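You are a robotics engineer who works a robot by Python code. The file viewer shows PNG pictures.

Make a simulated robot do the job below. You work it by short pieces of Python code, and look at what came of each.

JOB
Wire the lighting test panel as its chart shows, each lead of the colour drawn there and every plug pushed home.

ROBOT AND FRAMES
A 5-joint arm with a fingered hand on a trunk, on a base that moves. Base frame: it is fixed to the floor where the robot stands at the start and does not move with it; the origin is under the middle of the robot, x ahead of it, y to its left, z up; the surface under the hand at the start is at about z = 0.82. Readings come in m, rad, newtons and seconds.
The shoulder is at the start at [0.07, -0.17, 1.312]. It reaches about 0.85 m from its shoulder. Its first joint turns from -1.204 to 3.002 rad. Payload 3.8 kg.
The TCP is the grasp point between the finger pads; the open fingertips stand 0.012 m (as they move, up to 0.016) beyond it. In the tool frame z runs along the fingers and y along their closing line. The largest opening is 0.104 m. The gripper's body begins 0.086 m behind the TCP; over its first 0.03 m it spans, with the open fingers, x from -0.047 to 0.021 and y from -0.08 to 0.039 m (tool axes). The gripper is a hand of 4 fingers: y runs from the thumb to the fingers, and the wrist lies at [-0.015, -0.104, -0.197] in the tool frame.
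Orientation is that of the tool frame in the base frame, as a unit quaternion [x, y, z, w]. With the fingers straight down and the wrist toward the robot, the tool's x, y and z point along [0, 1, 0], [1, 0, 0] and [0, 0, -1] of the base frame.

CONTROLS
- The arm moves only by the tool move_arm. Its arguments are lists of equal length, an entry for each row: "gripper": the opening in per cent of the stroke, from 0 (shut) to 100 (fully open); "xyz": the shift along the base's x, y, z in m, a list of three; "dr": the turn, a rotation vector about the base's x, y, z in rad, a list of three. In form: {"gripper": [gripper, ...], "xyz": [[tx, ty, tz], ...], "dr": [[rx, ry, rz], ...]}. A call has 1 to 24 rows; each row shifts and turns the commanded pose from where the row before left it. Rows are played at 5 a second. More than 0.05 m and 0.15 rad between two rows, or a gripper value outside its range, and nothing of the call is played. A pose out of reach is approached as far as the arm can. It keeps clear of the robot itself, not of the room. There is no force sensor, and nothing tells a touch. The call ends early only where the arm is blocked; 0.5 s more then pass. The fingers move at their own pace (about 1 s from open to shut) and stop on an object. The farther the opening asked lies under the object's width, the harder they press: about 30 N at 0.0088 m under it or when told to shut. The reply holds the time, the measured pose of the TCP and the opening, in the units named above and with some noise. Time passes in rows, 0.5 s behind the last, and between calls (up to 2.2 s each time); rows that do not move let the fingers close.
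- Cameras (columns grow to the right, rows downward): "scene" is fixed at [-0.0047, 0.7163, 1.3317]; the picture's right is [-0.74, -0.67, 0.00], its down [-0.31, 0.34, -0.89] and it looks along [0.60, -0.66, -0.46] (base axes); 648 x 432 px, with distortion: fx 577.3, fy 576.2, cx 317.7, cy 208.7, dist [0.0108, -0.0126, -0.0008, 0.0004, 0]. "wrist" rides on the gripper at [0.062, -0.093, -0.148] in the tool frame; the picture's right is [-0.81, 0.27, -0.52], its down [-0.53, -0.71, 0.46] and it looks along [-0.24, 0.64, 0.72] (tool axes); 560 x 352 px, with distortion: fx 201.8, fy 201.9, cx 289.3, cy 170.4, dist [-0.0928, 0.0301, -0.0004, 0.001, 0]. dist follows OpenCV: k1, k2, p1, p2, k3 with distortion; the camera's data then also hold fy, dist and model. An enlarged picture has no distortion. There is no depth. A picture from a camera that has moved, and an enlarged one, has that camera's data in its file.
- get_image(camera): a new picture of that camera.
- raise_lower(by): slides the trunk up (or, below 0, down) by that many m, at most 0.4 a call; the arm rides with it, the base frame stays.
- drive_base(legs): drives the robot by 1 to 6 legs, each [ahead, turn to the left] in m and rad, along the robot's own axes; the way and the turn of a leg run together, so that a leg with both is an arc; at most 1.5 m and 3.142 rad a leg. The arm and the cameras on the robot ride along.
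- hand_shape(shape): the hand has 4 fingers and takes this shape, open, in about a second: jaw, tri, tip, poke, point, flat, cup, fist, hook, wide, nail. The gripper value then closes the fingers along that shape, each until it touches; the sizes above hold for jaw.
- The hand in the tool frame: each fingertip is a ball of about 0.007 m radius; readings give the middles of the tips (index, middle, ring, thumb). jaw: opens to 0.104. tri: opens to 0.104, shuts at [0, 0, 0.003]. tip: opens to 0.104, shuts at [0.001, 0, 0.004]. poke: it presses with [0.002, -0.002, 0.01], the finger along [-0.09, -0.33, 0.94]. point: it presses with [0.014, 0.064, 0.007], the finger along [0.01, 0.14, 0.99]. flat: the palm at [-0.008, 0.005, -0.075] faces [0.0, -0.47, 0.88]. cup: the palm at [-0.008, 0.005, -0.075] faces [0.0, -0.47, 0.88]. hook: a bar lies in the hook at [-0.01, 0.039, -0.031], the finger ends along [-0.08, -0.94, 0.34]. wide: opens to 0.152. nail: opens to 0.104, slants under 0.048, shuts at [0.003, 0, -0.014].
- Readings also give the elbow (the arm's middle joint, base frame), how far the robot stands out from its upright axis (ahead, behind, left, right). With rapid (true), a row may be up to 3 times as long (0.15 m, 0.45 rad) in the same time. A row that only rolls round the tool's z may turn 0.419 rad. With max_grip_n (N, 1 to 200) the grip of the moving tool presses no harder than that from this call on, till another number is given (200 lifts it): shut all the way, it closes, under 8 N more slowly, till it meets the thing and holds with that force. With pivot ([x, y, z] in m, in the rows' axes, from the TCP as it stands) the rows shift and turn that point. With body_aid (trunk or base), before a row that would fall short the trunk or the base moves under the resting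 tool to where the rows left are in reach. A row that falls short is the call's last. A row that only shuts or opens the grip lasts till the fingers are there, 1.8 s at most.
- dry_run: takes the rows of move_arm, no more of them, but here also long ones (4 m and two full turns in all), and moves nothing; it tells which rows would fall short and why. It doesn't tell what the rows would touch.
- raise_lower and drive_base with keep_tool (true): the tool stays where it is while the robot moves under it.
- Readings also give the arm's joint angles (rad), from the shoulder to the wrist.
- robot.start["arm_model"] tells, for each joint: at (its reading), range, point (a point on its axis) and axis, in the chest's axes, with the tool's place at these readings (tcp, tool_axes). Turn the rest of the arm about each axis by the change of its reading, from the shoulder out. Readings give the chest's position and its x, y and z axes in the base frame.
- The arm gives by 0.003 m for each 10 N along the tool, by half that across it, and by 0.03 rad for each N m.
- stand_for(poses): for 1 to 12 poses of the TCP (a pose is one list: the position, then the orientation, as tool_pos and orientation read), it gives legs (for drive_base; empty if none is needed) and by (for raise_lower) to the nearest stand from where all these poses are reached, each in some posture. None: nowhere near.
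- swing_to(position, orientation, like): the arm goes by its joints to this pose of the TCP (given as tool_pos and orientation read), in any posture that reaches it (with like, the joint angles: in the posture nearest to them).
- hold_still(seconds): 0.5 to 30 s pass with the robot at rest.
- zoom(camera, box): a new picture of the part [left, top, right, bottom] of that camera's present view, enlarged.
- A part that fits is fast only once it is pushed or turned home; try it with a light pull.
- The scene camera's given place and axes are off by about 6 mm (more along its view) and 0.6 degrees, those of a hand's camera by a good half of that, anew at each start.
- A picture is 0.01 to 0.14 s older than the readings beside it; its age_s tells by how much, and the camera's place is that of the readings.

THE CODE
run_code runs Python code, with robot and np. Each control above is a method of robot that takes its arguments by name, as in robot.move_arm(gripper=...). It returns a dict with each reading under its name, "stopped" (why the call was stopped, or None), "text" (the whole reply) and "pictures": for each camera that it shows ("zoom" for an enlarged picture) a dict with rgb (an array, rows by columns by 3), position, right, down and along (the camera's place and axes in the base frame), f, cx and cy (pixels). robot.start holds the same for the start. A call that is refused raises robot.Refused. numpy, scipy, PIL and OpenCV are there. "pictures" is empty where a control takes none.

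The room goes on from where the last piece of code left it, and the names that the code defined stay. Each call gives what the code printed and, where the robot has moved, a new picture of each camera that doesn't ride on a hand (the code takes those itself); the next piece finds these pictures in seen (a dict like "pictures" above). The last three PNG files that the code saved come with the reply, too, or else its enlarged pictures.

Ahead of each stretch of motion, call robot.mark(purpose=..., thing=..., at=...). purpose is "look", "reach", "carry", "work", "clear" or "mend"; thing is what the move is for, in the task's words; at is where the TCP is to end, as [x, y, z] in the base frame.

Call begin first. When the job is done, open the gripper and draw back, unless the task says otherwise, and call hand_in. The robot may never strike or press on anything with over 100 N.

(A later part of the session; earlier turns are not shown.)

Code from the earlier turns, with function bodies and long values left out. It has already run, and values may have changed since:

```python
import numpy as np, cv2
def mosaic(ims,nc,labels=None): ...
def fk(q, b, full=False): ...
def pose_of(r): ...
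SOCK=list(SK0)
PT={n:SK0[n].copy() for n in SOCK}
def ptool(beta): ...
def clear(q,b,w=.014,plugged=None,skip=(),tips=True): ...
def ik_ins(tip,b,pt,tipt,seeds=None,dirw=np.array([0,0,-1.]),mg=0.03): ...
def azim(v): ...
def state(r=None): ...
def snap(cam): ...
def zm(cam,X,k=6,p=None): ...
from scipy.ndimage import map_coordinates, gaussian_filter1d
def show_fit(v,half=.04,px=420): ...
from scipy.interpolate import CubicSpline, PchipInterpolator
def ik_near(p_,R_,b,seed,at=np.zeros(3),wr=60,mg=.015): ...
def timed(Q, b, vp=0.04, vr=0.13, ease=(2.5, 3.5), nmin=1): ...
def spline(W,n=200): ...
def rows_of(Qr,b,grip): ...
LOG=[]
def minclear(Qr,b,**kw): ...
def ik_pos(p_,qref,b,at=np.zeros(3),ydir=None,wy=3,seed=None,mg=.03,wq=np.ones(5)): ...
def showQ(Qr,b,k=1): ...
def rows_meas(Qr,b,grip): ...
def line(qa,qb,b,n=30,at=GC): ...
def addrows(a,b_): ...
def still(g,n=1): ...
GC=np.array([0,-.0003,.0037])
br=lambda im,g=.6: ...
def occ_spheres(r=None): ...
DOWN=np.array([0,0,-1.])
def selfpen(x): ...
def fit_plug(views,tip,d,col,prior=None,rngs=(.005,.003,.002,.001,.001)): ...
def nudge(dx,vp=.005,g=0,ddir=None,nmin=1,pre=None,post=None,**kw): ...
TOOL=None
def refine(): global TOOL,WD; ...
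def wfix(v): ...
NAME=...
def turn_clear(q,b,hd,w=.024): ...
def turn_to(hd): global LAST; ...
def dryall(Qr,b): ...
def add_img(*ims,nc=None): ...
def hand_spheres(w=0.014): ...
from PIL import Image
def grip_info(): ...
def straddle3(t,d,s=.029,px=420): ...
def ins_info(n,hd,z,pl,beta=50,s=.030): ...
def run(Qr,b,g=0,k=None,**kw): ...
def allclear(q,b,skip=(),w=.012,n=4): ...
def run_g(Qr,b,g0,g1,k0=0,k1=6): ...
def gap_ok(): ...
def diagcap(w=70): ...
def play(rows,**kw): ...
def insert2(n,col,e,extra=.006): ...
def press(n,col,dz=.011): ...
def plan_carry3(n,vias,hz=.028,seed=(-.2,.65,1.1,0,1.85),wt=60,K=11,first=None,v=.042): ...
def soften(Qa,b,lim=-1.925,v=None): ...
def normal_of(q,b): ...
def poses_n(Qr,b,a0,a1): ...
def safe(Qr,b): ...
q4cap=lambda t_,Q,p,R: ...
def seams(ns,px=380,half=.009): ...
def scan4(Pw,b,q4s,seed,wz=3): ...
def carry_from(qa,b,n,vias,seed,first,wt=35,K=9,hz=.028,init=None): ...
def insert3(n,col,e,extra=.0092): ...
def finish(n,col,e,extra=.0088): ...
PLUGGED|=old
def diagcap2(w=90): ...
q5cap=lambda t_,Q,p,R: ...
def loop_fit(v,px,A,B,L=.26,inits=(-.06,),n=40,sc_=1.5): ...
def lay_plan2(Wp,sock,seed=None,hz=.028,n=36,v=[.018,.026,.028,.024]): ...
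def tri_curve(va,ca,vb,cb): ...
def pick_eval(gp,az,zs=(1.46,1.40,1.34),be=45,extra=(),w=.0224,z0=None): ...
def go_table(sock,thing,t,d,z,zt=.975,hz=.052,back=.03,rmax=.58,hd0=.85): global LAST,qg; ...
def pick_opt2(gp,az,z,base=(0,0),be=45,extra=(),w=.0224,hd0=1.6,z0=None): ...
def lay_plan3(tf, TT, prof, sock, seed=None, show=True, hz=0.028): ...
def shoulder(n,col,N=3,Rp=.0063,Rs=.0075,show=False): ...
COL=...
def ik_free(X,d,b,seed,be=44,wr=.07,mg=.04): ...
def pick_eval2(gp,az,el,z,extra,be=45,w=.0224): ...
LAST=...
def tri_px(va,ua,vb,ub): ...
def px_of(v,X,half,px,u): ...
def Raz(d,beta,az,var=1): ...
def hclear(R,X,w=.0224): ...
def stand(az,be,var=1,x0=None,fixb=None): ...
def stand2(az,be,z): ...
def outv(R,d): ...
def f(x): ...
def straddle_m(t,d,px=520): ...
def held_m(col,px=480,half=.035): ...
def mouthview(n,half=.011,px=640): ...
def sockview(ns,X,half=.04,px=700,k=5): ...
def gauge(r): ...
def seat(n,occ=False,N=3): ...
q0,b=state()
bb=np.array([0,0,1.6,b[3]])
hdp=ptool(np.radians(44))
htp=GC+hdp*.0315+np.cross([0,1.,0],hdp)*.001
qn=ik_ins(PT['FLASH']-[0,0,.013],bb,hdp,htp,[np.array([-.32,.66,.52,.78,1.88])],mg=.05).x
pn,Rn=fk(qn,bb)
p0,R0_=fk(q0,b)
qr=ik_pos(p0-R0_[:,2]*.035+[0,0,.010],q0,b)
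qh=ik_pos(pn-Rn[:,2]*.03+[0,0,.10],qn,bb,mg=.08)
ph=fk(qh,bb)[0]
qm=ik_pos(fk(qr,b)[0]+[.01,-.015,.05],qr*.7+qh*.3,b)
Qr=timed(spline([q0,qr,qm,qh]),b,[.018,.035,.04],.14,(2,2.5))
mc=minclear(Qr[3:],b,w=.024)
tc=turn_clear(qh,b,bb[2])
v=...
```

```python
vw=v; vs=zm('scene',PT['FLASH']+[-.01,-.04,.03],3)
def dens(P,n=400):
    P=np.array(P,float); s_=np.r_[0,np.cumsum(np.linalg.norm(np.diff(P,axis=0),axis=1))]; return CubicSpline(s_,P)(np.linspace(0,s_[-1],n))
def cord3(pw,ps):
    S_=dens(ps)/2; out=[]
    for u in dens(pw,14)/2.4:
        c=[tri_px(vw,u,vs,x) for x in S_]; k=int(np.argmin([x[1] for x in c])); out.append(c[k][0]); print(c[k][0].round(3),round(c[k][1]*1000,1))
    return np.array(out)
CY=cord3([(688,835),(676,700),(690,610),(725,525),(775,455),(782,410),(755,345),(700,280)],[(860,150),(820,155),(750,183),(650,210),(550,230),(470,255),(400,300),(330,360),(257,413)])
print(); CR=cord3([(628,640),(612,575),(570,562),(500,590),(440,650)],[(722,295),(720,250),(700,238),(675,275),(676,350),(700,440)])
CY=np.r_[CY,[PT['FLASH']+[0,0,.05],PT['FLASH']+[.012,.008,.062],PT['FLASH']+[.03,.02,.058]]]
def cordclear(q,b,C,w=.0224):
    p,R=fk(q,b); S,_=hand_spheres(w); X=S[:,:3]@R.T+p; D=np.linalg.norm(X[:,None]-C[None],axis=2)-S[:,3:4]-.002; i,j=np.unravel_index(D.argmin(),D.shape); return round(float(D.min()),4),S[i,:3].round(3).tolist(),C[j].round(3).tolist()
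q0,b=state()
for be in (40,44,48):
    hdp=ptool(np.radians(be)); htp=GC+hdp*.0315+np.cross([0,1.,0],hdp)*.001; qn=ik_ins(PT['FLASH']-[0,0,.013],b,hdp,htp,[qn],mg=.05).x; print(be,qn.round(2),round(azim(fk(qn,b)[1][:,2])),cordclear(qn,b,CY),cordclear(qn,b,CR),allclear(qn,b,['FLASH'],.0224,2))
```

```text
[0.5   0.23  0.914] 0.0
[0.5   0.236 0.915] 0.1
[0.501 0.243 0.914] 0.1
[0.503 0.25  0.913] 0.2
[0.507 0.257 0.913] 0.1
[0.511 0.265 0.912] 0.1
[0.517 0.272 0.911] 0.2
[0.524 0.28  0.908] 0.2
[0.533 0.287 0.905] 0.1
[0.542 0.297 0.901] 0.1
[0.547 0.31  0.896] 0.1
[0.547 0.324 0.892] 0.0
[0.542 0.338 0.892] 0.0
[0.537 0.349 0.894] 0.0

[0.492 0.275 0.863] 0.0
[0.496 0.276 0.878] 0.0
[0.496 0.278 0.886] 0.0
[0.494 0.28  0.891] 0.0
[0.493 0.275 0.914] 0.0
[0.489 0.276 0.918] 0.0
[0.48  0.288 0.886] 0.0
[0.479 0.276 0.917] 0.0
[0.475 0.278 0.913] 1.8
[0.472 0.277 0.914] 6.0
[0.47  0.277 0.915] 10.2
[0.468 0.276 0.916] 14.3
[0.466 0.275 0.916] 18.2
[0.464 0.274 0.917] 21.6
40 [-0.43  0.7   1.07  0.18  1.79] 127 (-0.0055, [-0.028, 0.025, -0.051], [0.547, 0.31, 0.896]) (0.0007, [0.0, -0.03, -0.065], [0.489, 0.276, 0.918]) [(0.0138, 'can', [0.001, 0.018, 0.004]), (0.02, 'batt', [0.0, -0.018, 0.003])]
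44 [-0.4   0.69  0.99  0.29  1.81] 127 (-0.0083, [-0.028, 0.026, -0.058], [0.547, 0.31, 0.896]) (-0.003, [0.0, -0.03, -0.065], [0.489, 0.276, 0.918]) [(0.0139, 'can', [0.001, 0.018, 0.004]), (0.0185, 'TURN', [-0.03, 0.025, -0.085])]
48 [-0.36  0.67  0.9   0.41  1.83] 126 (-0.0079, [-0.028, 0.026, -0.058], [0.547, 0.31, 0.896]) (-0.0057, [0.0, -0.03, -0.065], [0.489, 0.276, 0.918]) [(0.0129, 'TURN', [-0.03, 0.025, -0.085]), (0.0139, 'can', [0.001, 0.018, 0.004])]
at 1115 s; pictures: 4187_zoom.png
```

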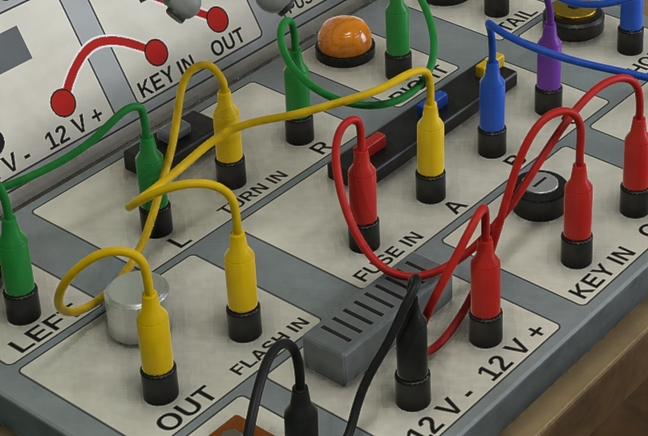

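```python
col=COL['FLASH']; t=PT['FLASH']+[0,0,-.01293]; d=DOWN.copy()
hdp=ptool(np.radians(42)); htp=GC+hdp*.0315+np.cross([0,1.,0],hdp)*.0008
q0,b=state(); p0,R0_=fk(q0,b); corr=TOOL[0]-p0*.3-pose_of(LAST)[0]*.7
qg=ik_ins(t-corr*.5,b,hdp,htp,[qn],mg=.05).x; pg,Rg=fk(qg,b); qa=ik_near(pg-Rg[:,2]*.014,Rg,b,qg); qb_=ik_near(pg-Rg[:,2]*.032+[0,0,.012],Rg,b,qg)
Q=np.r_[line(q0,qb_,b,40),line(qb_,qa,b,16)[1:],line(qa,qg,b,10)[1:]]; Q=gaussian_filter1d(Q,2.5,axis=0,mode='nearest'); Q[0]=q0; Q[-1]=qg
Qr=timed(Q,b,[.028,.028,.02,.012,.008],.1,(1.5,2)); tx=dryall(Qr,b); print(tx,len(Qr))
for q in Qr[-8:]: print(fk(q,b)[0].round(3),clear(q,b,.0224)[:2],cordclear(q,b,CY[-3:])[0],cordclear(q,b,CY[:-3])[0],cordclear(q,b,CR)[0])
if 'every row' in tx and min(clear(q,b,.0224)[0] for q in Qr)>.001:
    play(rows_meas(Qr,b,21)); c=straddle3(t,d,.0315,520); add_img(sockview(['FLASH','FOUT','VM','EARTH'],PT['FLASH']+[-.03,.02,0],.06,520,3)[1])
```

```text
every row is in reach 12
[0.502 0.325 0.941] (0.0417, 'FLASH') 0.0187 0.0382 0.0295
[0.502 0.325 0.925] (0.0286, 'FLASH') 0.0105 0.0231 0.0188
[0.501 0.325 0.91 ] (0.0187, 'FLASH') 0.0125 0.0083 0.011
[0.498 0.329 0.898] (0.0128, 'FLASH') 0.0139 -0.0006 0.0053
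[0.495 0.333 0.889] (0.0077, 'FLASH') 0.0139 -0.0063 0.0013
[0.492 0.337 0.882] (0.004, 'FLASH') 0.013 -0.0065 -0.0003
[0.49  0.34  0.877] (0.003, 'FLASH') 0.0122 -0.0075 -0.0011
[0.489 0.341 0.876] (0.0028, 'FLASH') 0.0117 -0.0067 -0.0012
t 1118.4 stop None p [0.4889 0.341  0.8744] w 0.0235 q [-0.412  0.693  1.031  0.234  1.794] b [ 0.0002 -0.0013  1.6055  1.4754] model err [-0.3 -0.4 -1.2] [ 0.8  2.1 -1.6]
refine [] cost 0.4 tool-reading mm [0.5 1.1 0.8]
plug - GC: along -1.0 y -0.8 out 0.7 dir in tool [-0.668  0.     0.744] w 0.0235 [[-0.0003, 0.0177, 0.0037], [-0.0002, -0.0192, 0.0027]]
at 1118 s; pictures: scene, m.png
```

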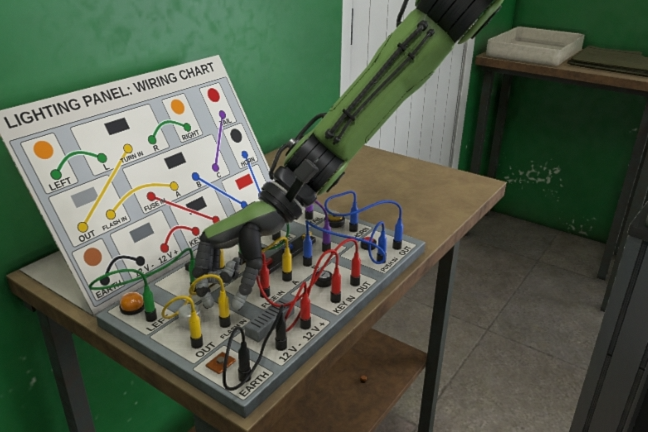

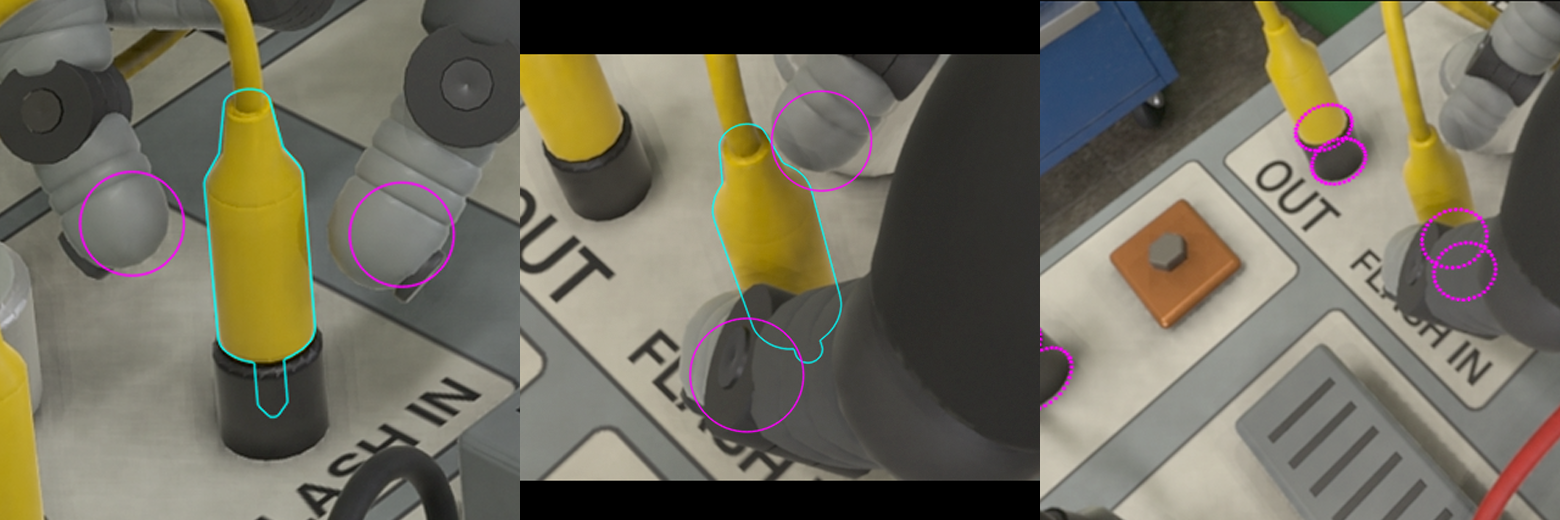

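```python
robot.mark(purpose='work',thing='plug pressed home in socket '+NAME['FLASH'],at=[float(x) for x in LAST['tool_pos']])
q0,b=state(); p0,R0_=fk(q0,b); q1=ik_near(p0-R0_[:,1]*.0006,R0_,b,q0)
play(addrows(rows_of(np.array([q0,q1]),b,21),still(0,6)),max_grip_n=20); grip_info(); print(np.round(gauge(LAST),2))
p,R=pose_of(LAST); hd=R.T@d; hd[1]=0; HD=hd/np.linalg.norm(hd); HT=GC+HD*.031
v=seat('FLASH',True,1); ims=[show_fit(v,.04,400)]
if gap_ok():
    dp=press('FLASH',col,dz=.009); print(np.round(gauge(LAST),2)); v=seat('FLASH',True,2); ims+=[show_fit(v,.04,400),seams(['FLASH'],400)]
Image.fromarray(mosaic(ims,3)).save('m.png')
```

```text
t 1120.8 stop None p [0.4884 0.342  0.8748] w 0.0072 q [-0.414  0.693  1.033  0.234  1.796] b [-0.0001 -0.0014  1.6055  1.4754] model err [ 0.1  1.2 -0.8] [-0.4 -0.1  1.5]
t 1120.8 w 0.0072 [ 0.9 10.6  4.4] [ -0.5 -12.1   3.3] gap 22.8 dOUT 1.8
[ -0.88   0.02 875.59]
FLASH depth, lean to cam, side [13.008  0.019  0.019] shoulder [15.6, 0.7, -14.9, 9.8]
t 1121.9 stop None p [0.489  0.3426 0.8718] w 0.0072 q [-0.389  0.677  0.998  0.246  1.787] b [-0.0023 -0.0039  1.6051  1.476 ] model err [1.9 2.2 0.7] [ 3.5 -0.9  0.2]
FLASH depth mm 13.46 lean [ 0.012 -0.052] [(89, 0.11, [0.0, -0.0])]
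t 1121.9 w 0.0072 [ 1.7 10.1  4. ] [  3.  -11.3   2.5] gap 21.5 dOUT 0.2
[ -4.12  -2.21 871.1 ]
FLASH depth, lean to cam, side [13.458  0.04   0.035] shoulder [14.95, 0.06, -14.9, 9.3]
at 1122 s; pictures: scene, m.png
```

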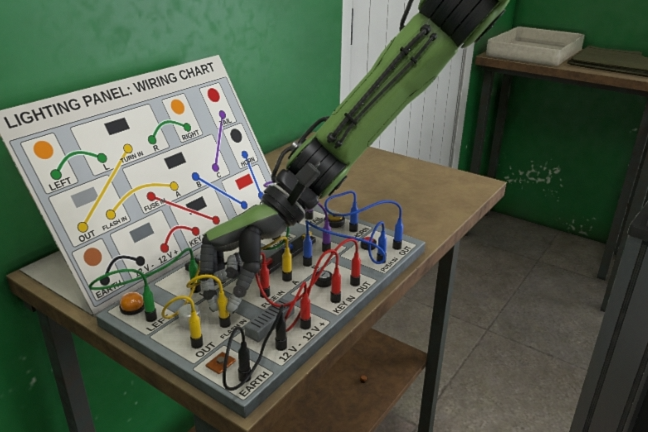

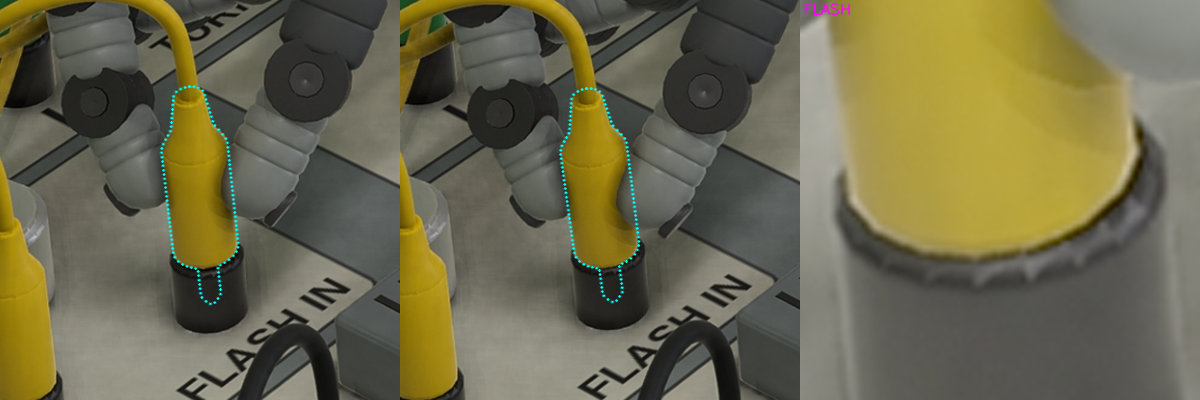

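```python
robot.mark(purpose='work',thing='light pull on the plug in '+NAME['FLASH'],at=[float(x) for x in LAST['tool_pos']])
nudge(np.array([0,0,.007]),vp=.005); grip_info(); print(np.round(gauge(LAST),2)); v=seat('FLASH',True,2)
Image.fromarray(mosaic([show_fit(v,.04,400),seams(['FLASH'],400)],2)).save('m.png')
```

```text
t 1123.0 stop None p [0.4892 0.342  0.8723] w 0.0065 q [-0.407  0.686  1.019  0.244  1.792] b [ 0.0006 -0.0006  1.6058  1.4746] model err [ 0.8  0.7 -0.2] [1.5 0.8 0. ]
t 1123.0 w 0.0065 [1.3 9.7 3.9] [  1.  -11.7   3.1] gap 21.4 dOUT 0.8
[  0.15   0.08 872.51]
FLASH depth, lean to cam, side [13.31   0.026  0.023] shoulder [15.24, 0.34, -14.9, 9.5]
at 1123 s; pictures: scene, m.png
```

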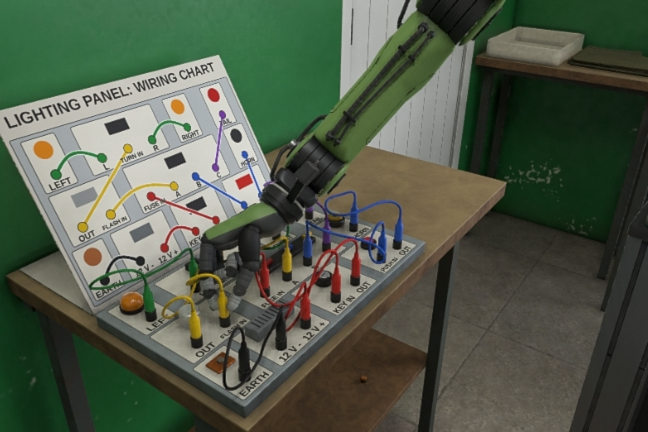

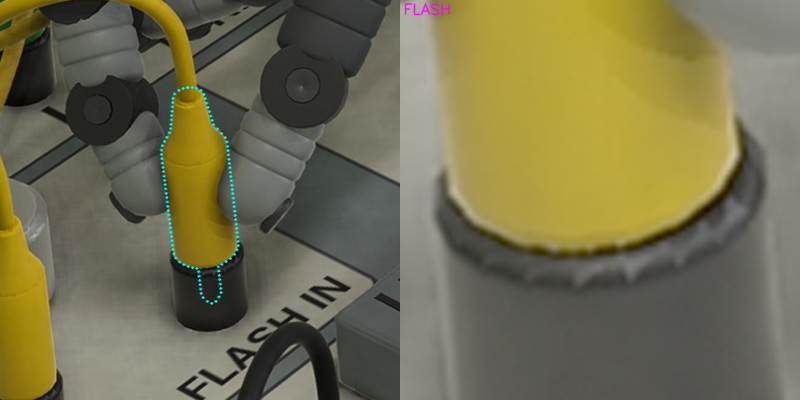

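```python
nudge(np.array([0,0,.0009]),vp=.005); grip_info(); print(np.round(gauge(LAST),2)); v=seat('FLASH',True,2)
Image.fromarray(mosaic([show_fit(v,.04,400),seams(['FLASH'],400)],2)).save('m.png')
```

```text
t 1123.7 stop None p [0.4877 0.3406 0.8743] w 0.0059 q [-0.41   0.688  1.025  0.241  1.794] b [ 0.0008 -0.0005  1.6055  1.4747] model err [-0.6 -0.8  0.8] [ 1.8  0.3 -1.1]
t 1123.7 w 0.0059 [ 0.8 11.   3.8] [  0.9 -12.6   3.3] gap 23.6 dOUT 0.3
[  0.37   0.3  873.47]
FLASH depth, lean to cam, side [13.227  0.023  0.02 ] shoulder [15.34, 0.45, -14.9, 9.5]
at 1124 s; pictures: scene, m.png
```

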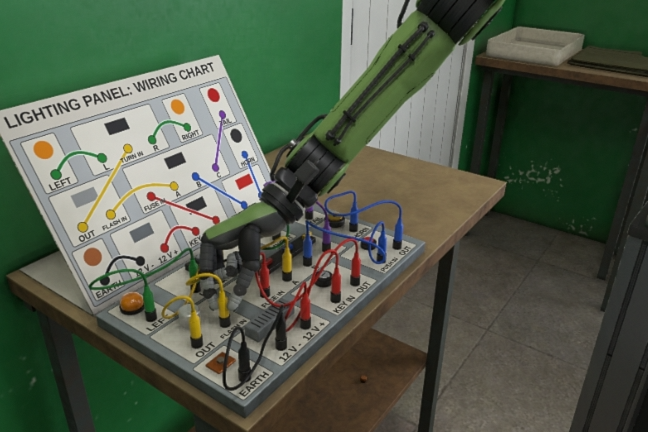

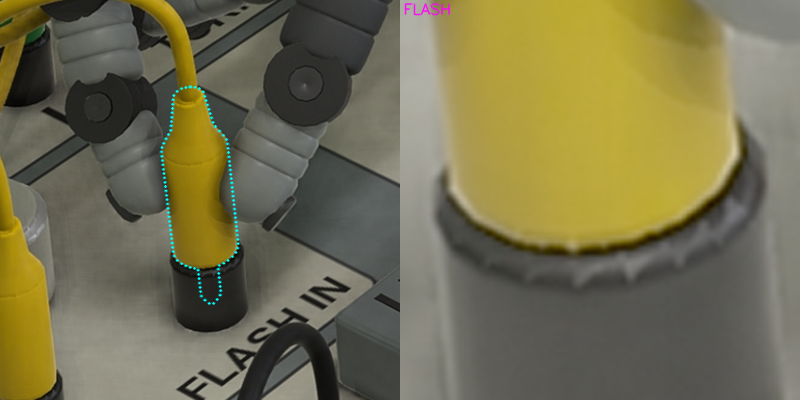

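```python
q0,b=state(); p0,R0_=fk(q0,b)
pe=np.array([.40,.17,1.07]); qe=ik_pos(pe,np.array([-.75,.8,1.5,.6,1.8]),b,mg=.1)
robot.mark(purpose='clear',thing='hand clear of the wired panel',at=[float(x) for x in pe])
play(still(21)); q0,b=state(); p0,R0_=fk(q0,b)
qa=ik_near(p0-R0_[:,2]*.014,R0_,b,q0); qb_=ik_near(p0-R0_[:,2]*.032+[0,0,.012],R0_,b,qa); qc=ik_pos(fk(qb_,b)[0]+[0,-.004,.05],qb_,b); qd=ik_pos(np.array([.475,.28,1.02]),(qc+qe)/2,b)
Q=np.r_[line(q0,qa,b,10),line(qa,qb_,b,16)[1:],spline([qb_,qc,qd,qe],110)[1:]]; Q=gaussian_filter1d(Q,2.5,axis=0,mode='nearest'); Q[0]=q0; Q[-1]=qe
Qr=timed(Q,b,[.012,.025,.035,.04,.04],.13,(1.5,3)); showQ(Qr,b,2); mc=minclear(Qr[4:],b,w=.024); print(len(Qr),mc,selfpen(Qr).max())
k=next(i for i,q in enumerate(Qr) if fk(q,b)[0][2]>.985)
if mc[2][0]>.008: print(run_g(Qr,b,21,100,k,min(k+5,len(Qr)-2)))
s=snap('scene'); Image.fromarray(cv2.resize(s['rgb'],None,fx=2,fy=2,interpolation=cv2.INTER_CUBIC)).save('m.png')
```

```text
t 1124.8 stop None p [0.4878 0.3402 0.8728] w 0.0225 q [-0.41   0.688  1.023  0.243  1.794] b [ 0.0007 -0.0006  1.6055  1.4747] model err [-0.7 -0.7 -0.5] [ 1.8  0.3 -1.1]
[[ 0.489  0.341  0.873 -0.41   0.688  1.023  0.243  1.794]
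 [ 0.495  0.332  0.888 -0.471  0.74   1.08   0.238  1.857]
 [ 0.504  0.323  0.924 -0.594  0.873  1.189  0.26   1.958]
 [ 0.498  0.317  0.971 -0.714  1.039  1.237  0.446  1.977]
 [ 0.483  0.294  1.008 -0.802  1.148  1.202  0.731  1.959]
 [ 0.452  0.246  1.038 -0.901  1.193  1.18   1.022  1.931]
 [ 0.413  0.19   1.06  -1.011  1.192  1.22   1.222  1.914]
 [ 0.4    0.17   1.07  -1.052  1.187  1.239  1.285  1.908]]
15 (0, 11, (0.0298, 'FLASH', [0.001, 0.018, 0.004])) 0.0
in reach 15
t 1128.5 stop None p [0.3997 0.1704 1.071 ] w 0.1042 q [-1.051  1.189  1.237  1.283  1.908] b [ 0.0008 -0.0006  1.6055  1.4747] model err [-1.4 -0.2  1.5] [ 1.8  0.2 -0.3]
True
at 1129 s; pictures: scene, m.png
```

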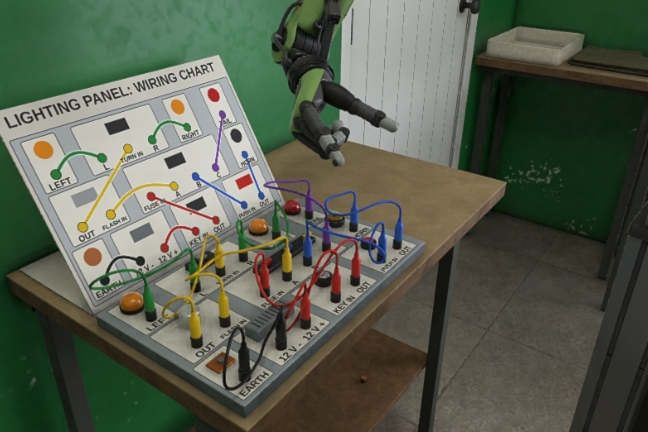

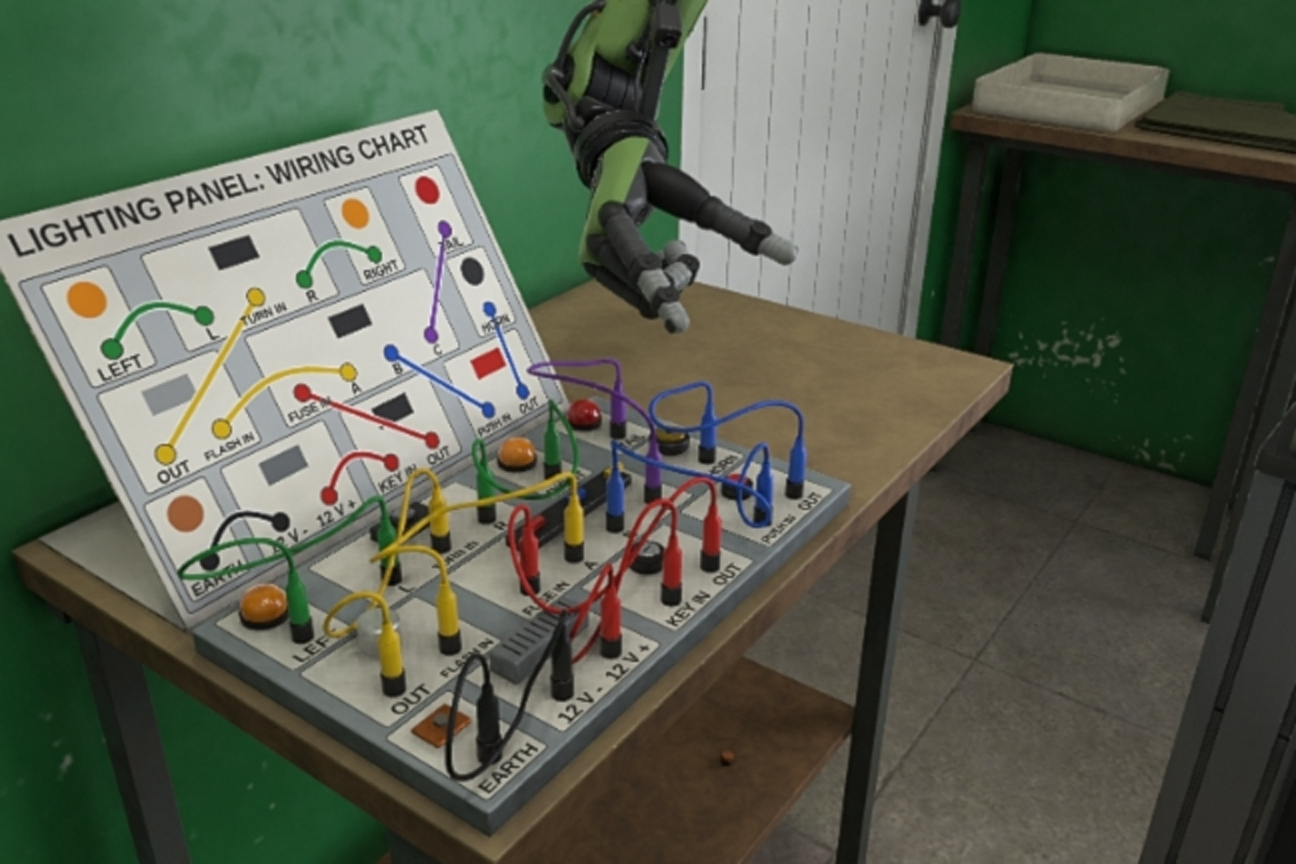

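```python
for n in SOCK: seat(n,False,1)
Image.fromarray(mosaic([seams([n],300,.011) for n in SOCK],5)).save('a_seams.png')
z1=robot.zoom(camera='scene',box=[0,50,290,310])['pictures']['zoom']['rgb']; z2=robot.zoom(camera='scene',box=[80,165,430,410])['pictures']['zoom']['rgb']
Image.fromarray(cv2.resize(z1,None,fx=1.6,fy=1.6,interpolation=cv2.INTER_CUBIC)).save('b_chart.png'); Image.fromarray(cv2.resize(br(z2,.8),None,fx=2.3,fy=2.3,interpolation=cv2.INTER_CUBIC)).save('m.png')
```

```text
LEFT depth, lean to cam, side [13.234  0.039 -0.   ] shoulder [15.26, 0.33, -14.93, 9.5]
L depth, lean to cam, side [13.255  0.028  0.   ] shoulder [13.81, -1.04, -14.85, 6.2]
TURN depth, lean to cam, side [13.238  0.03  -0.002] shoulder [15.31, 0.38, -14.92, 8.3]
R depth, lean to cam, side [13.091  0.03  -0.004] shoulder [15.46, 0.49, -14.97, 7.2]
RIGHT depth, lean to cam, side [13.219  0.025 -0.004] shoulder [17.38, 0.41, -16.97, 0.8]
TAIL depth, lean to cam, side [13.28   0.025 -0.002] shoulder [15.38, 0.36, -15.02, 6.4]
HORN depth, lean to cam, side [13.159  0.021 -0.005] shoulder [15.41, 0.47, -14.94, 9.2]
C depth, lean to cam, side [13.3    0.024 -0.003] shoulder [17.4, 0.38, -17.03, 1.2]
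B depth, lean to cam, side [13.307  0.022 -0.009] shoulder [15.37, 0.38, -14.99, 7.1]
A depth, lean to cam, side [13.151  0.015 -0.014] shoulder [15.44, 0.53, -14.91, 8.4]
FUSE depth, lean to cam, side [13.167 -0.002 -0.011] shoulder [15.63, 0.64, -14.98, 3.6]
FLASH depth, lean to cam, side [13.217  0.021  0.007] shoulder [15.37, 0.47, -14.89, 10.0]
FOUT depth, lean to cam, side [13.27  0.03 -0.  ] shoulder [15.16, 0.24, -14.92, 10.2]
EARTH depth, lean to cam, side [14.435 -0.004 -0.026] shoulder [13.83, -1.07, -14.9, 3.4]
VM depth, lean to cam, side [13.973 -0.005  0.003] shoulder [13.81, -1.05, -14.86, 10.7]
VP depth, lean to cam, side [13.387  0.011 -0.001] shoulder [15.2, 0.29, -14.91, 10.0]
KIN depth, lean to cam, side [13.152  0.03  -0.006] shoulder [15.34, 0.43, -14.92, 10.3]
KOUT depth, lean to cam, side [13.169  0.036 -0.006] shoulder [15.29, 0.45, -14.84, 9.4]
PIN depth, lean to cam, side [13.167  0.029  0.005] shoulder [15.53, 0.4, -15.13, 3.8]
POUT depth, lean to cam, side [13.157  0.023 -0.019] shoulder [15.41, 0.43, -14.98, 9.2]
at 1129 s; pictures: a_seams.png, b_chart.png, m.png
```

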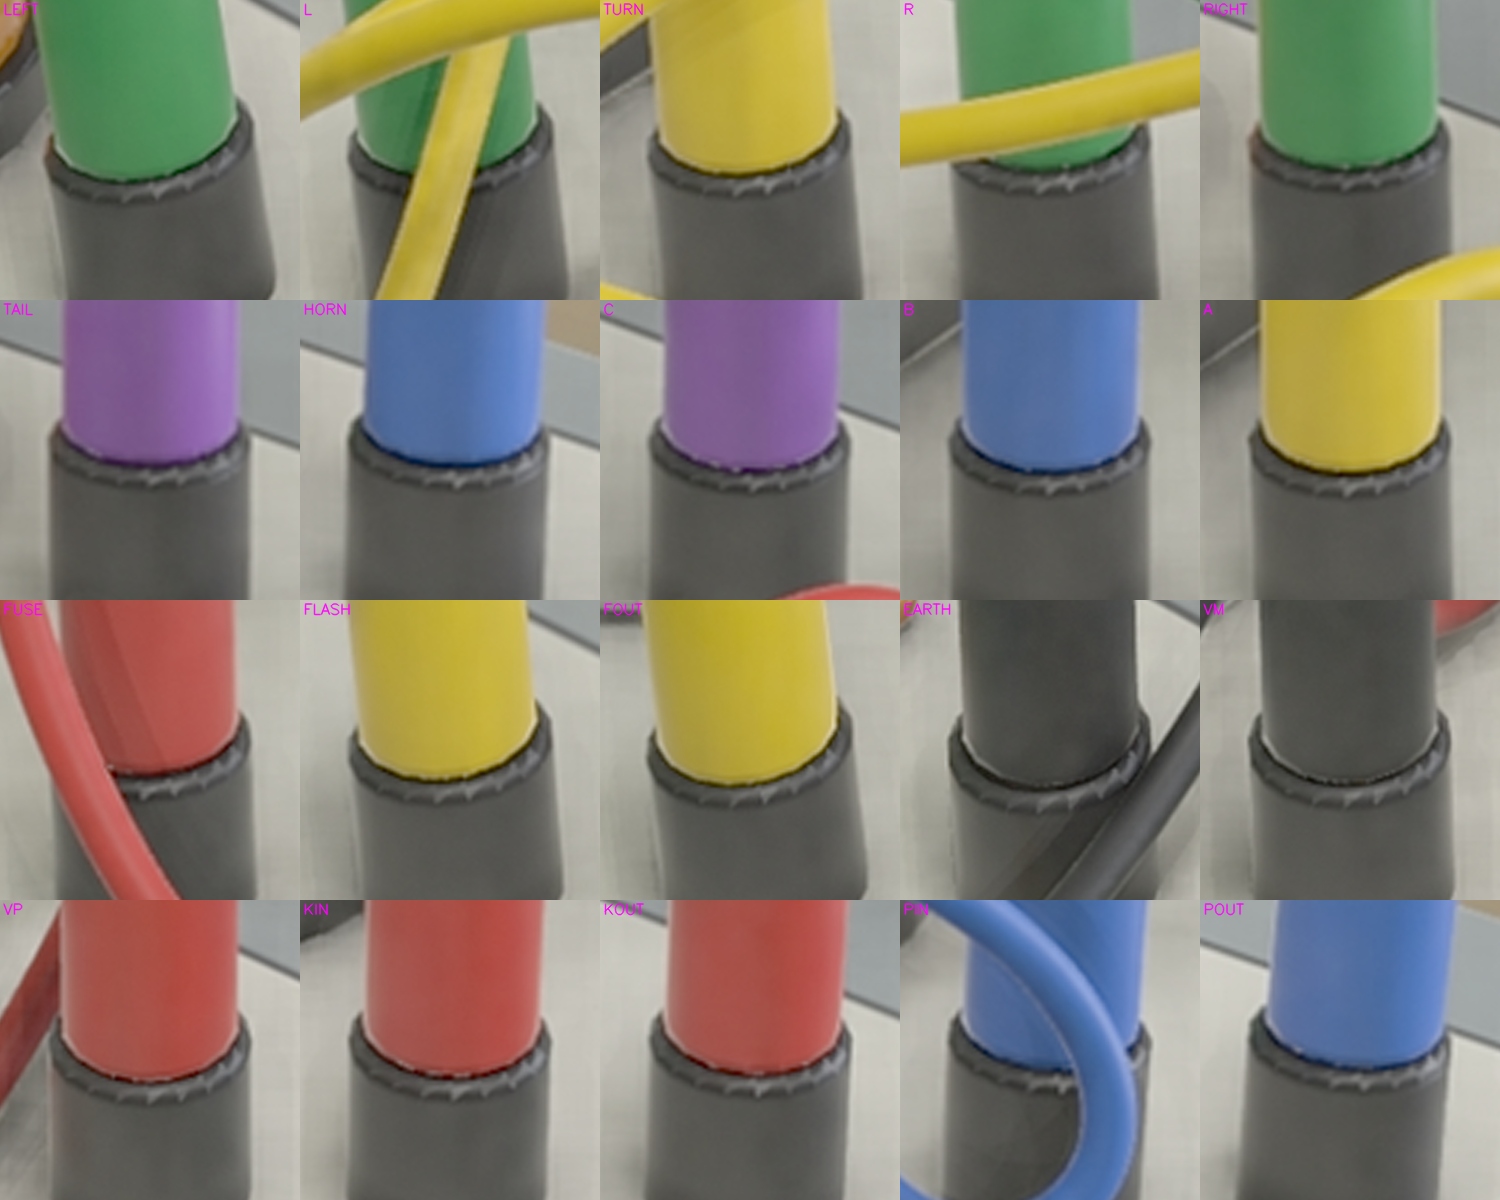

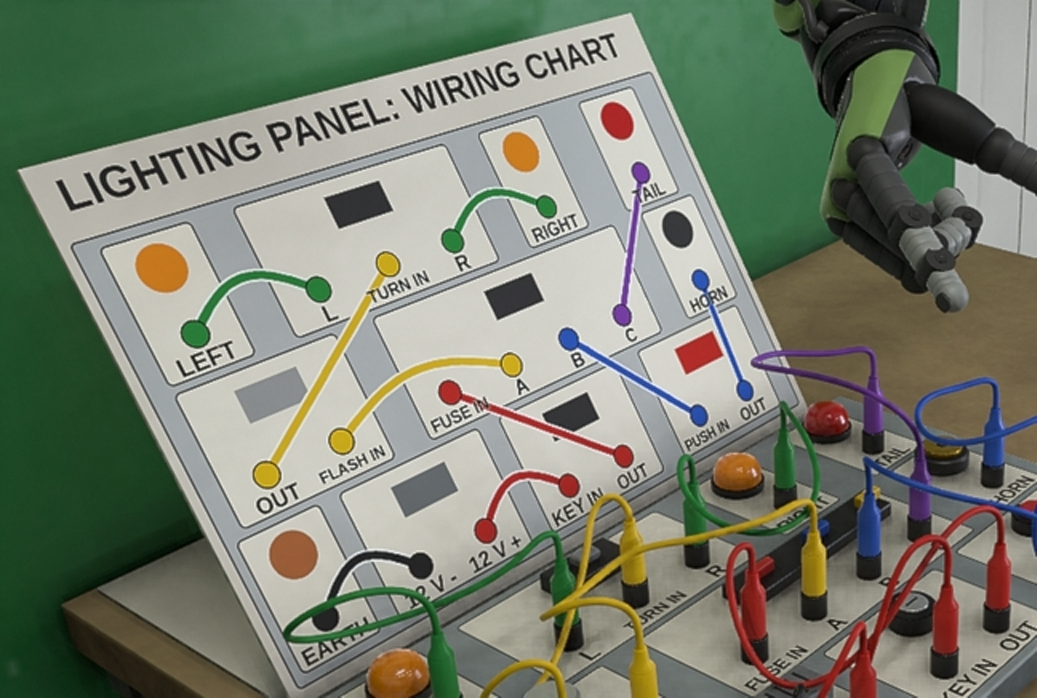

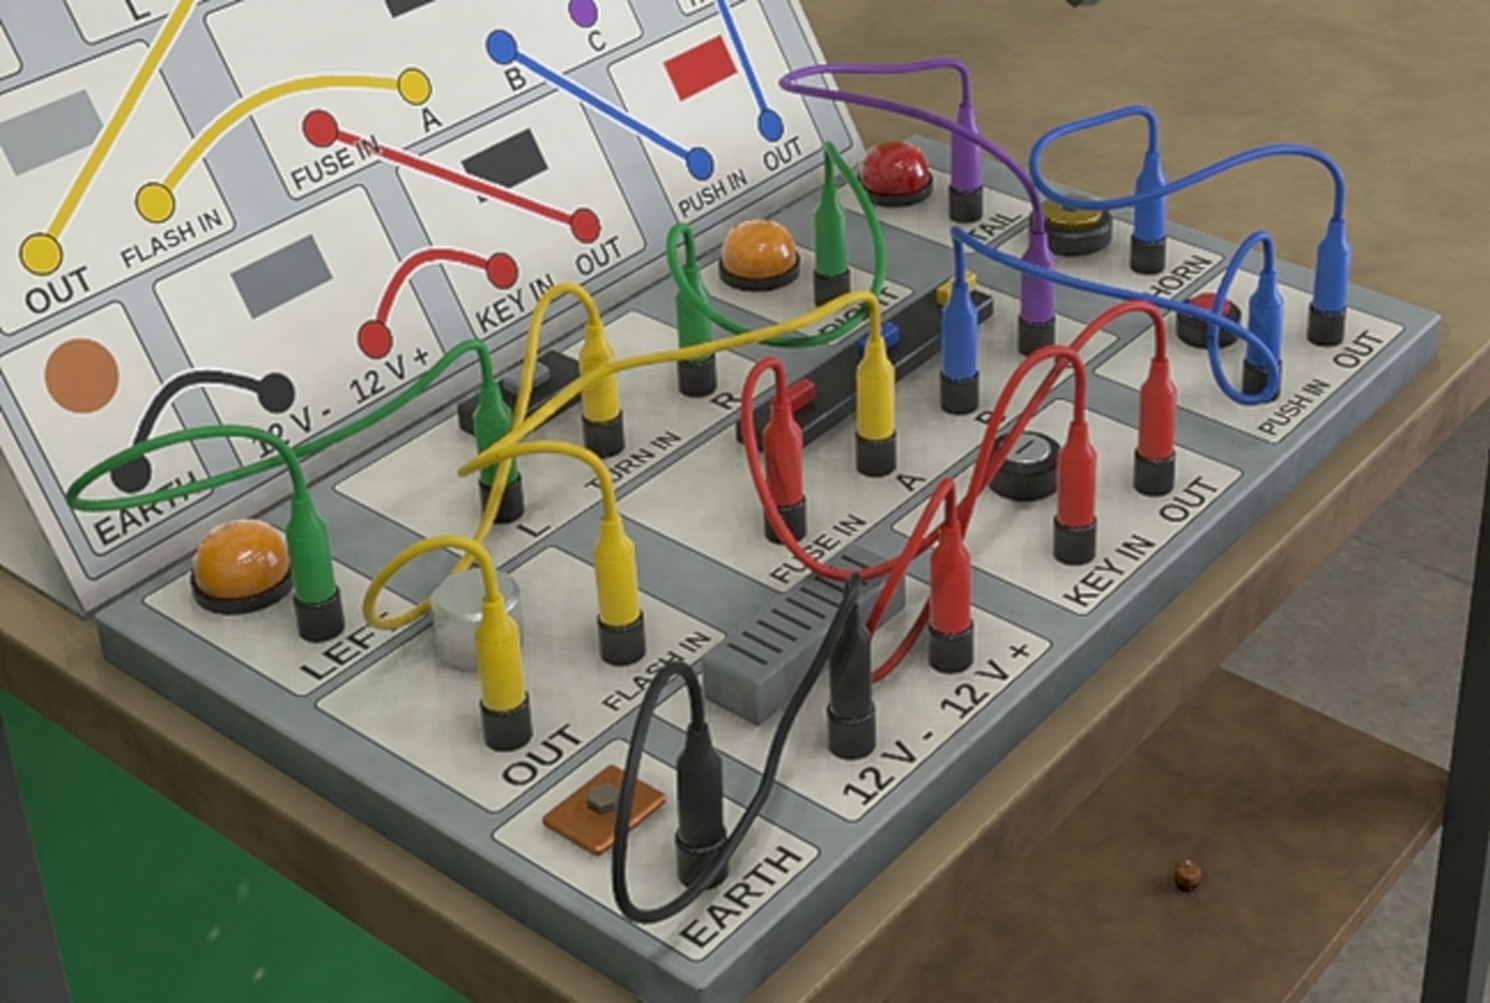

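Request:
hand_in()

```text
Handed in.
```

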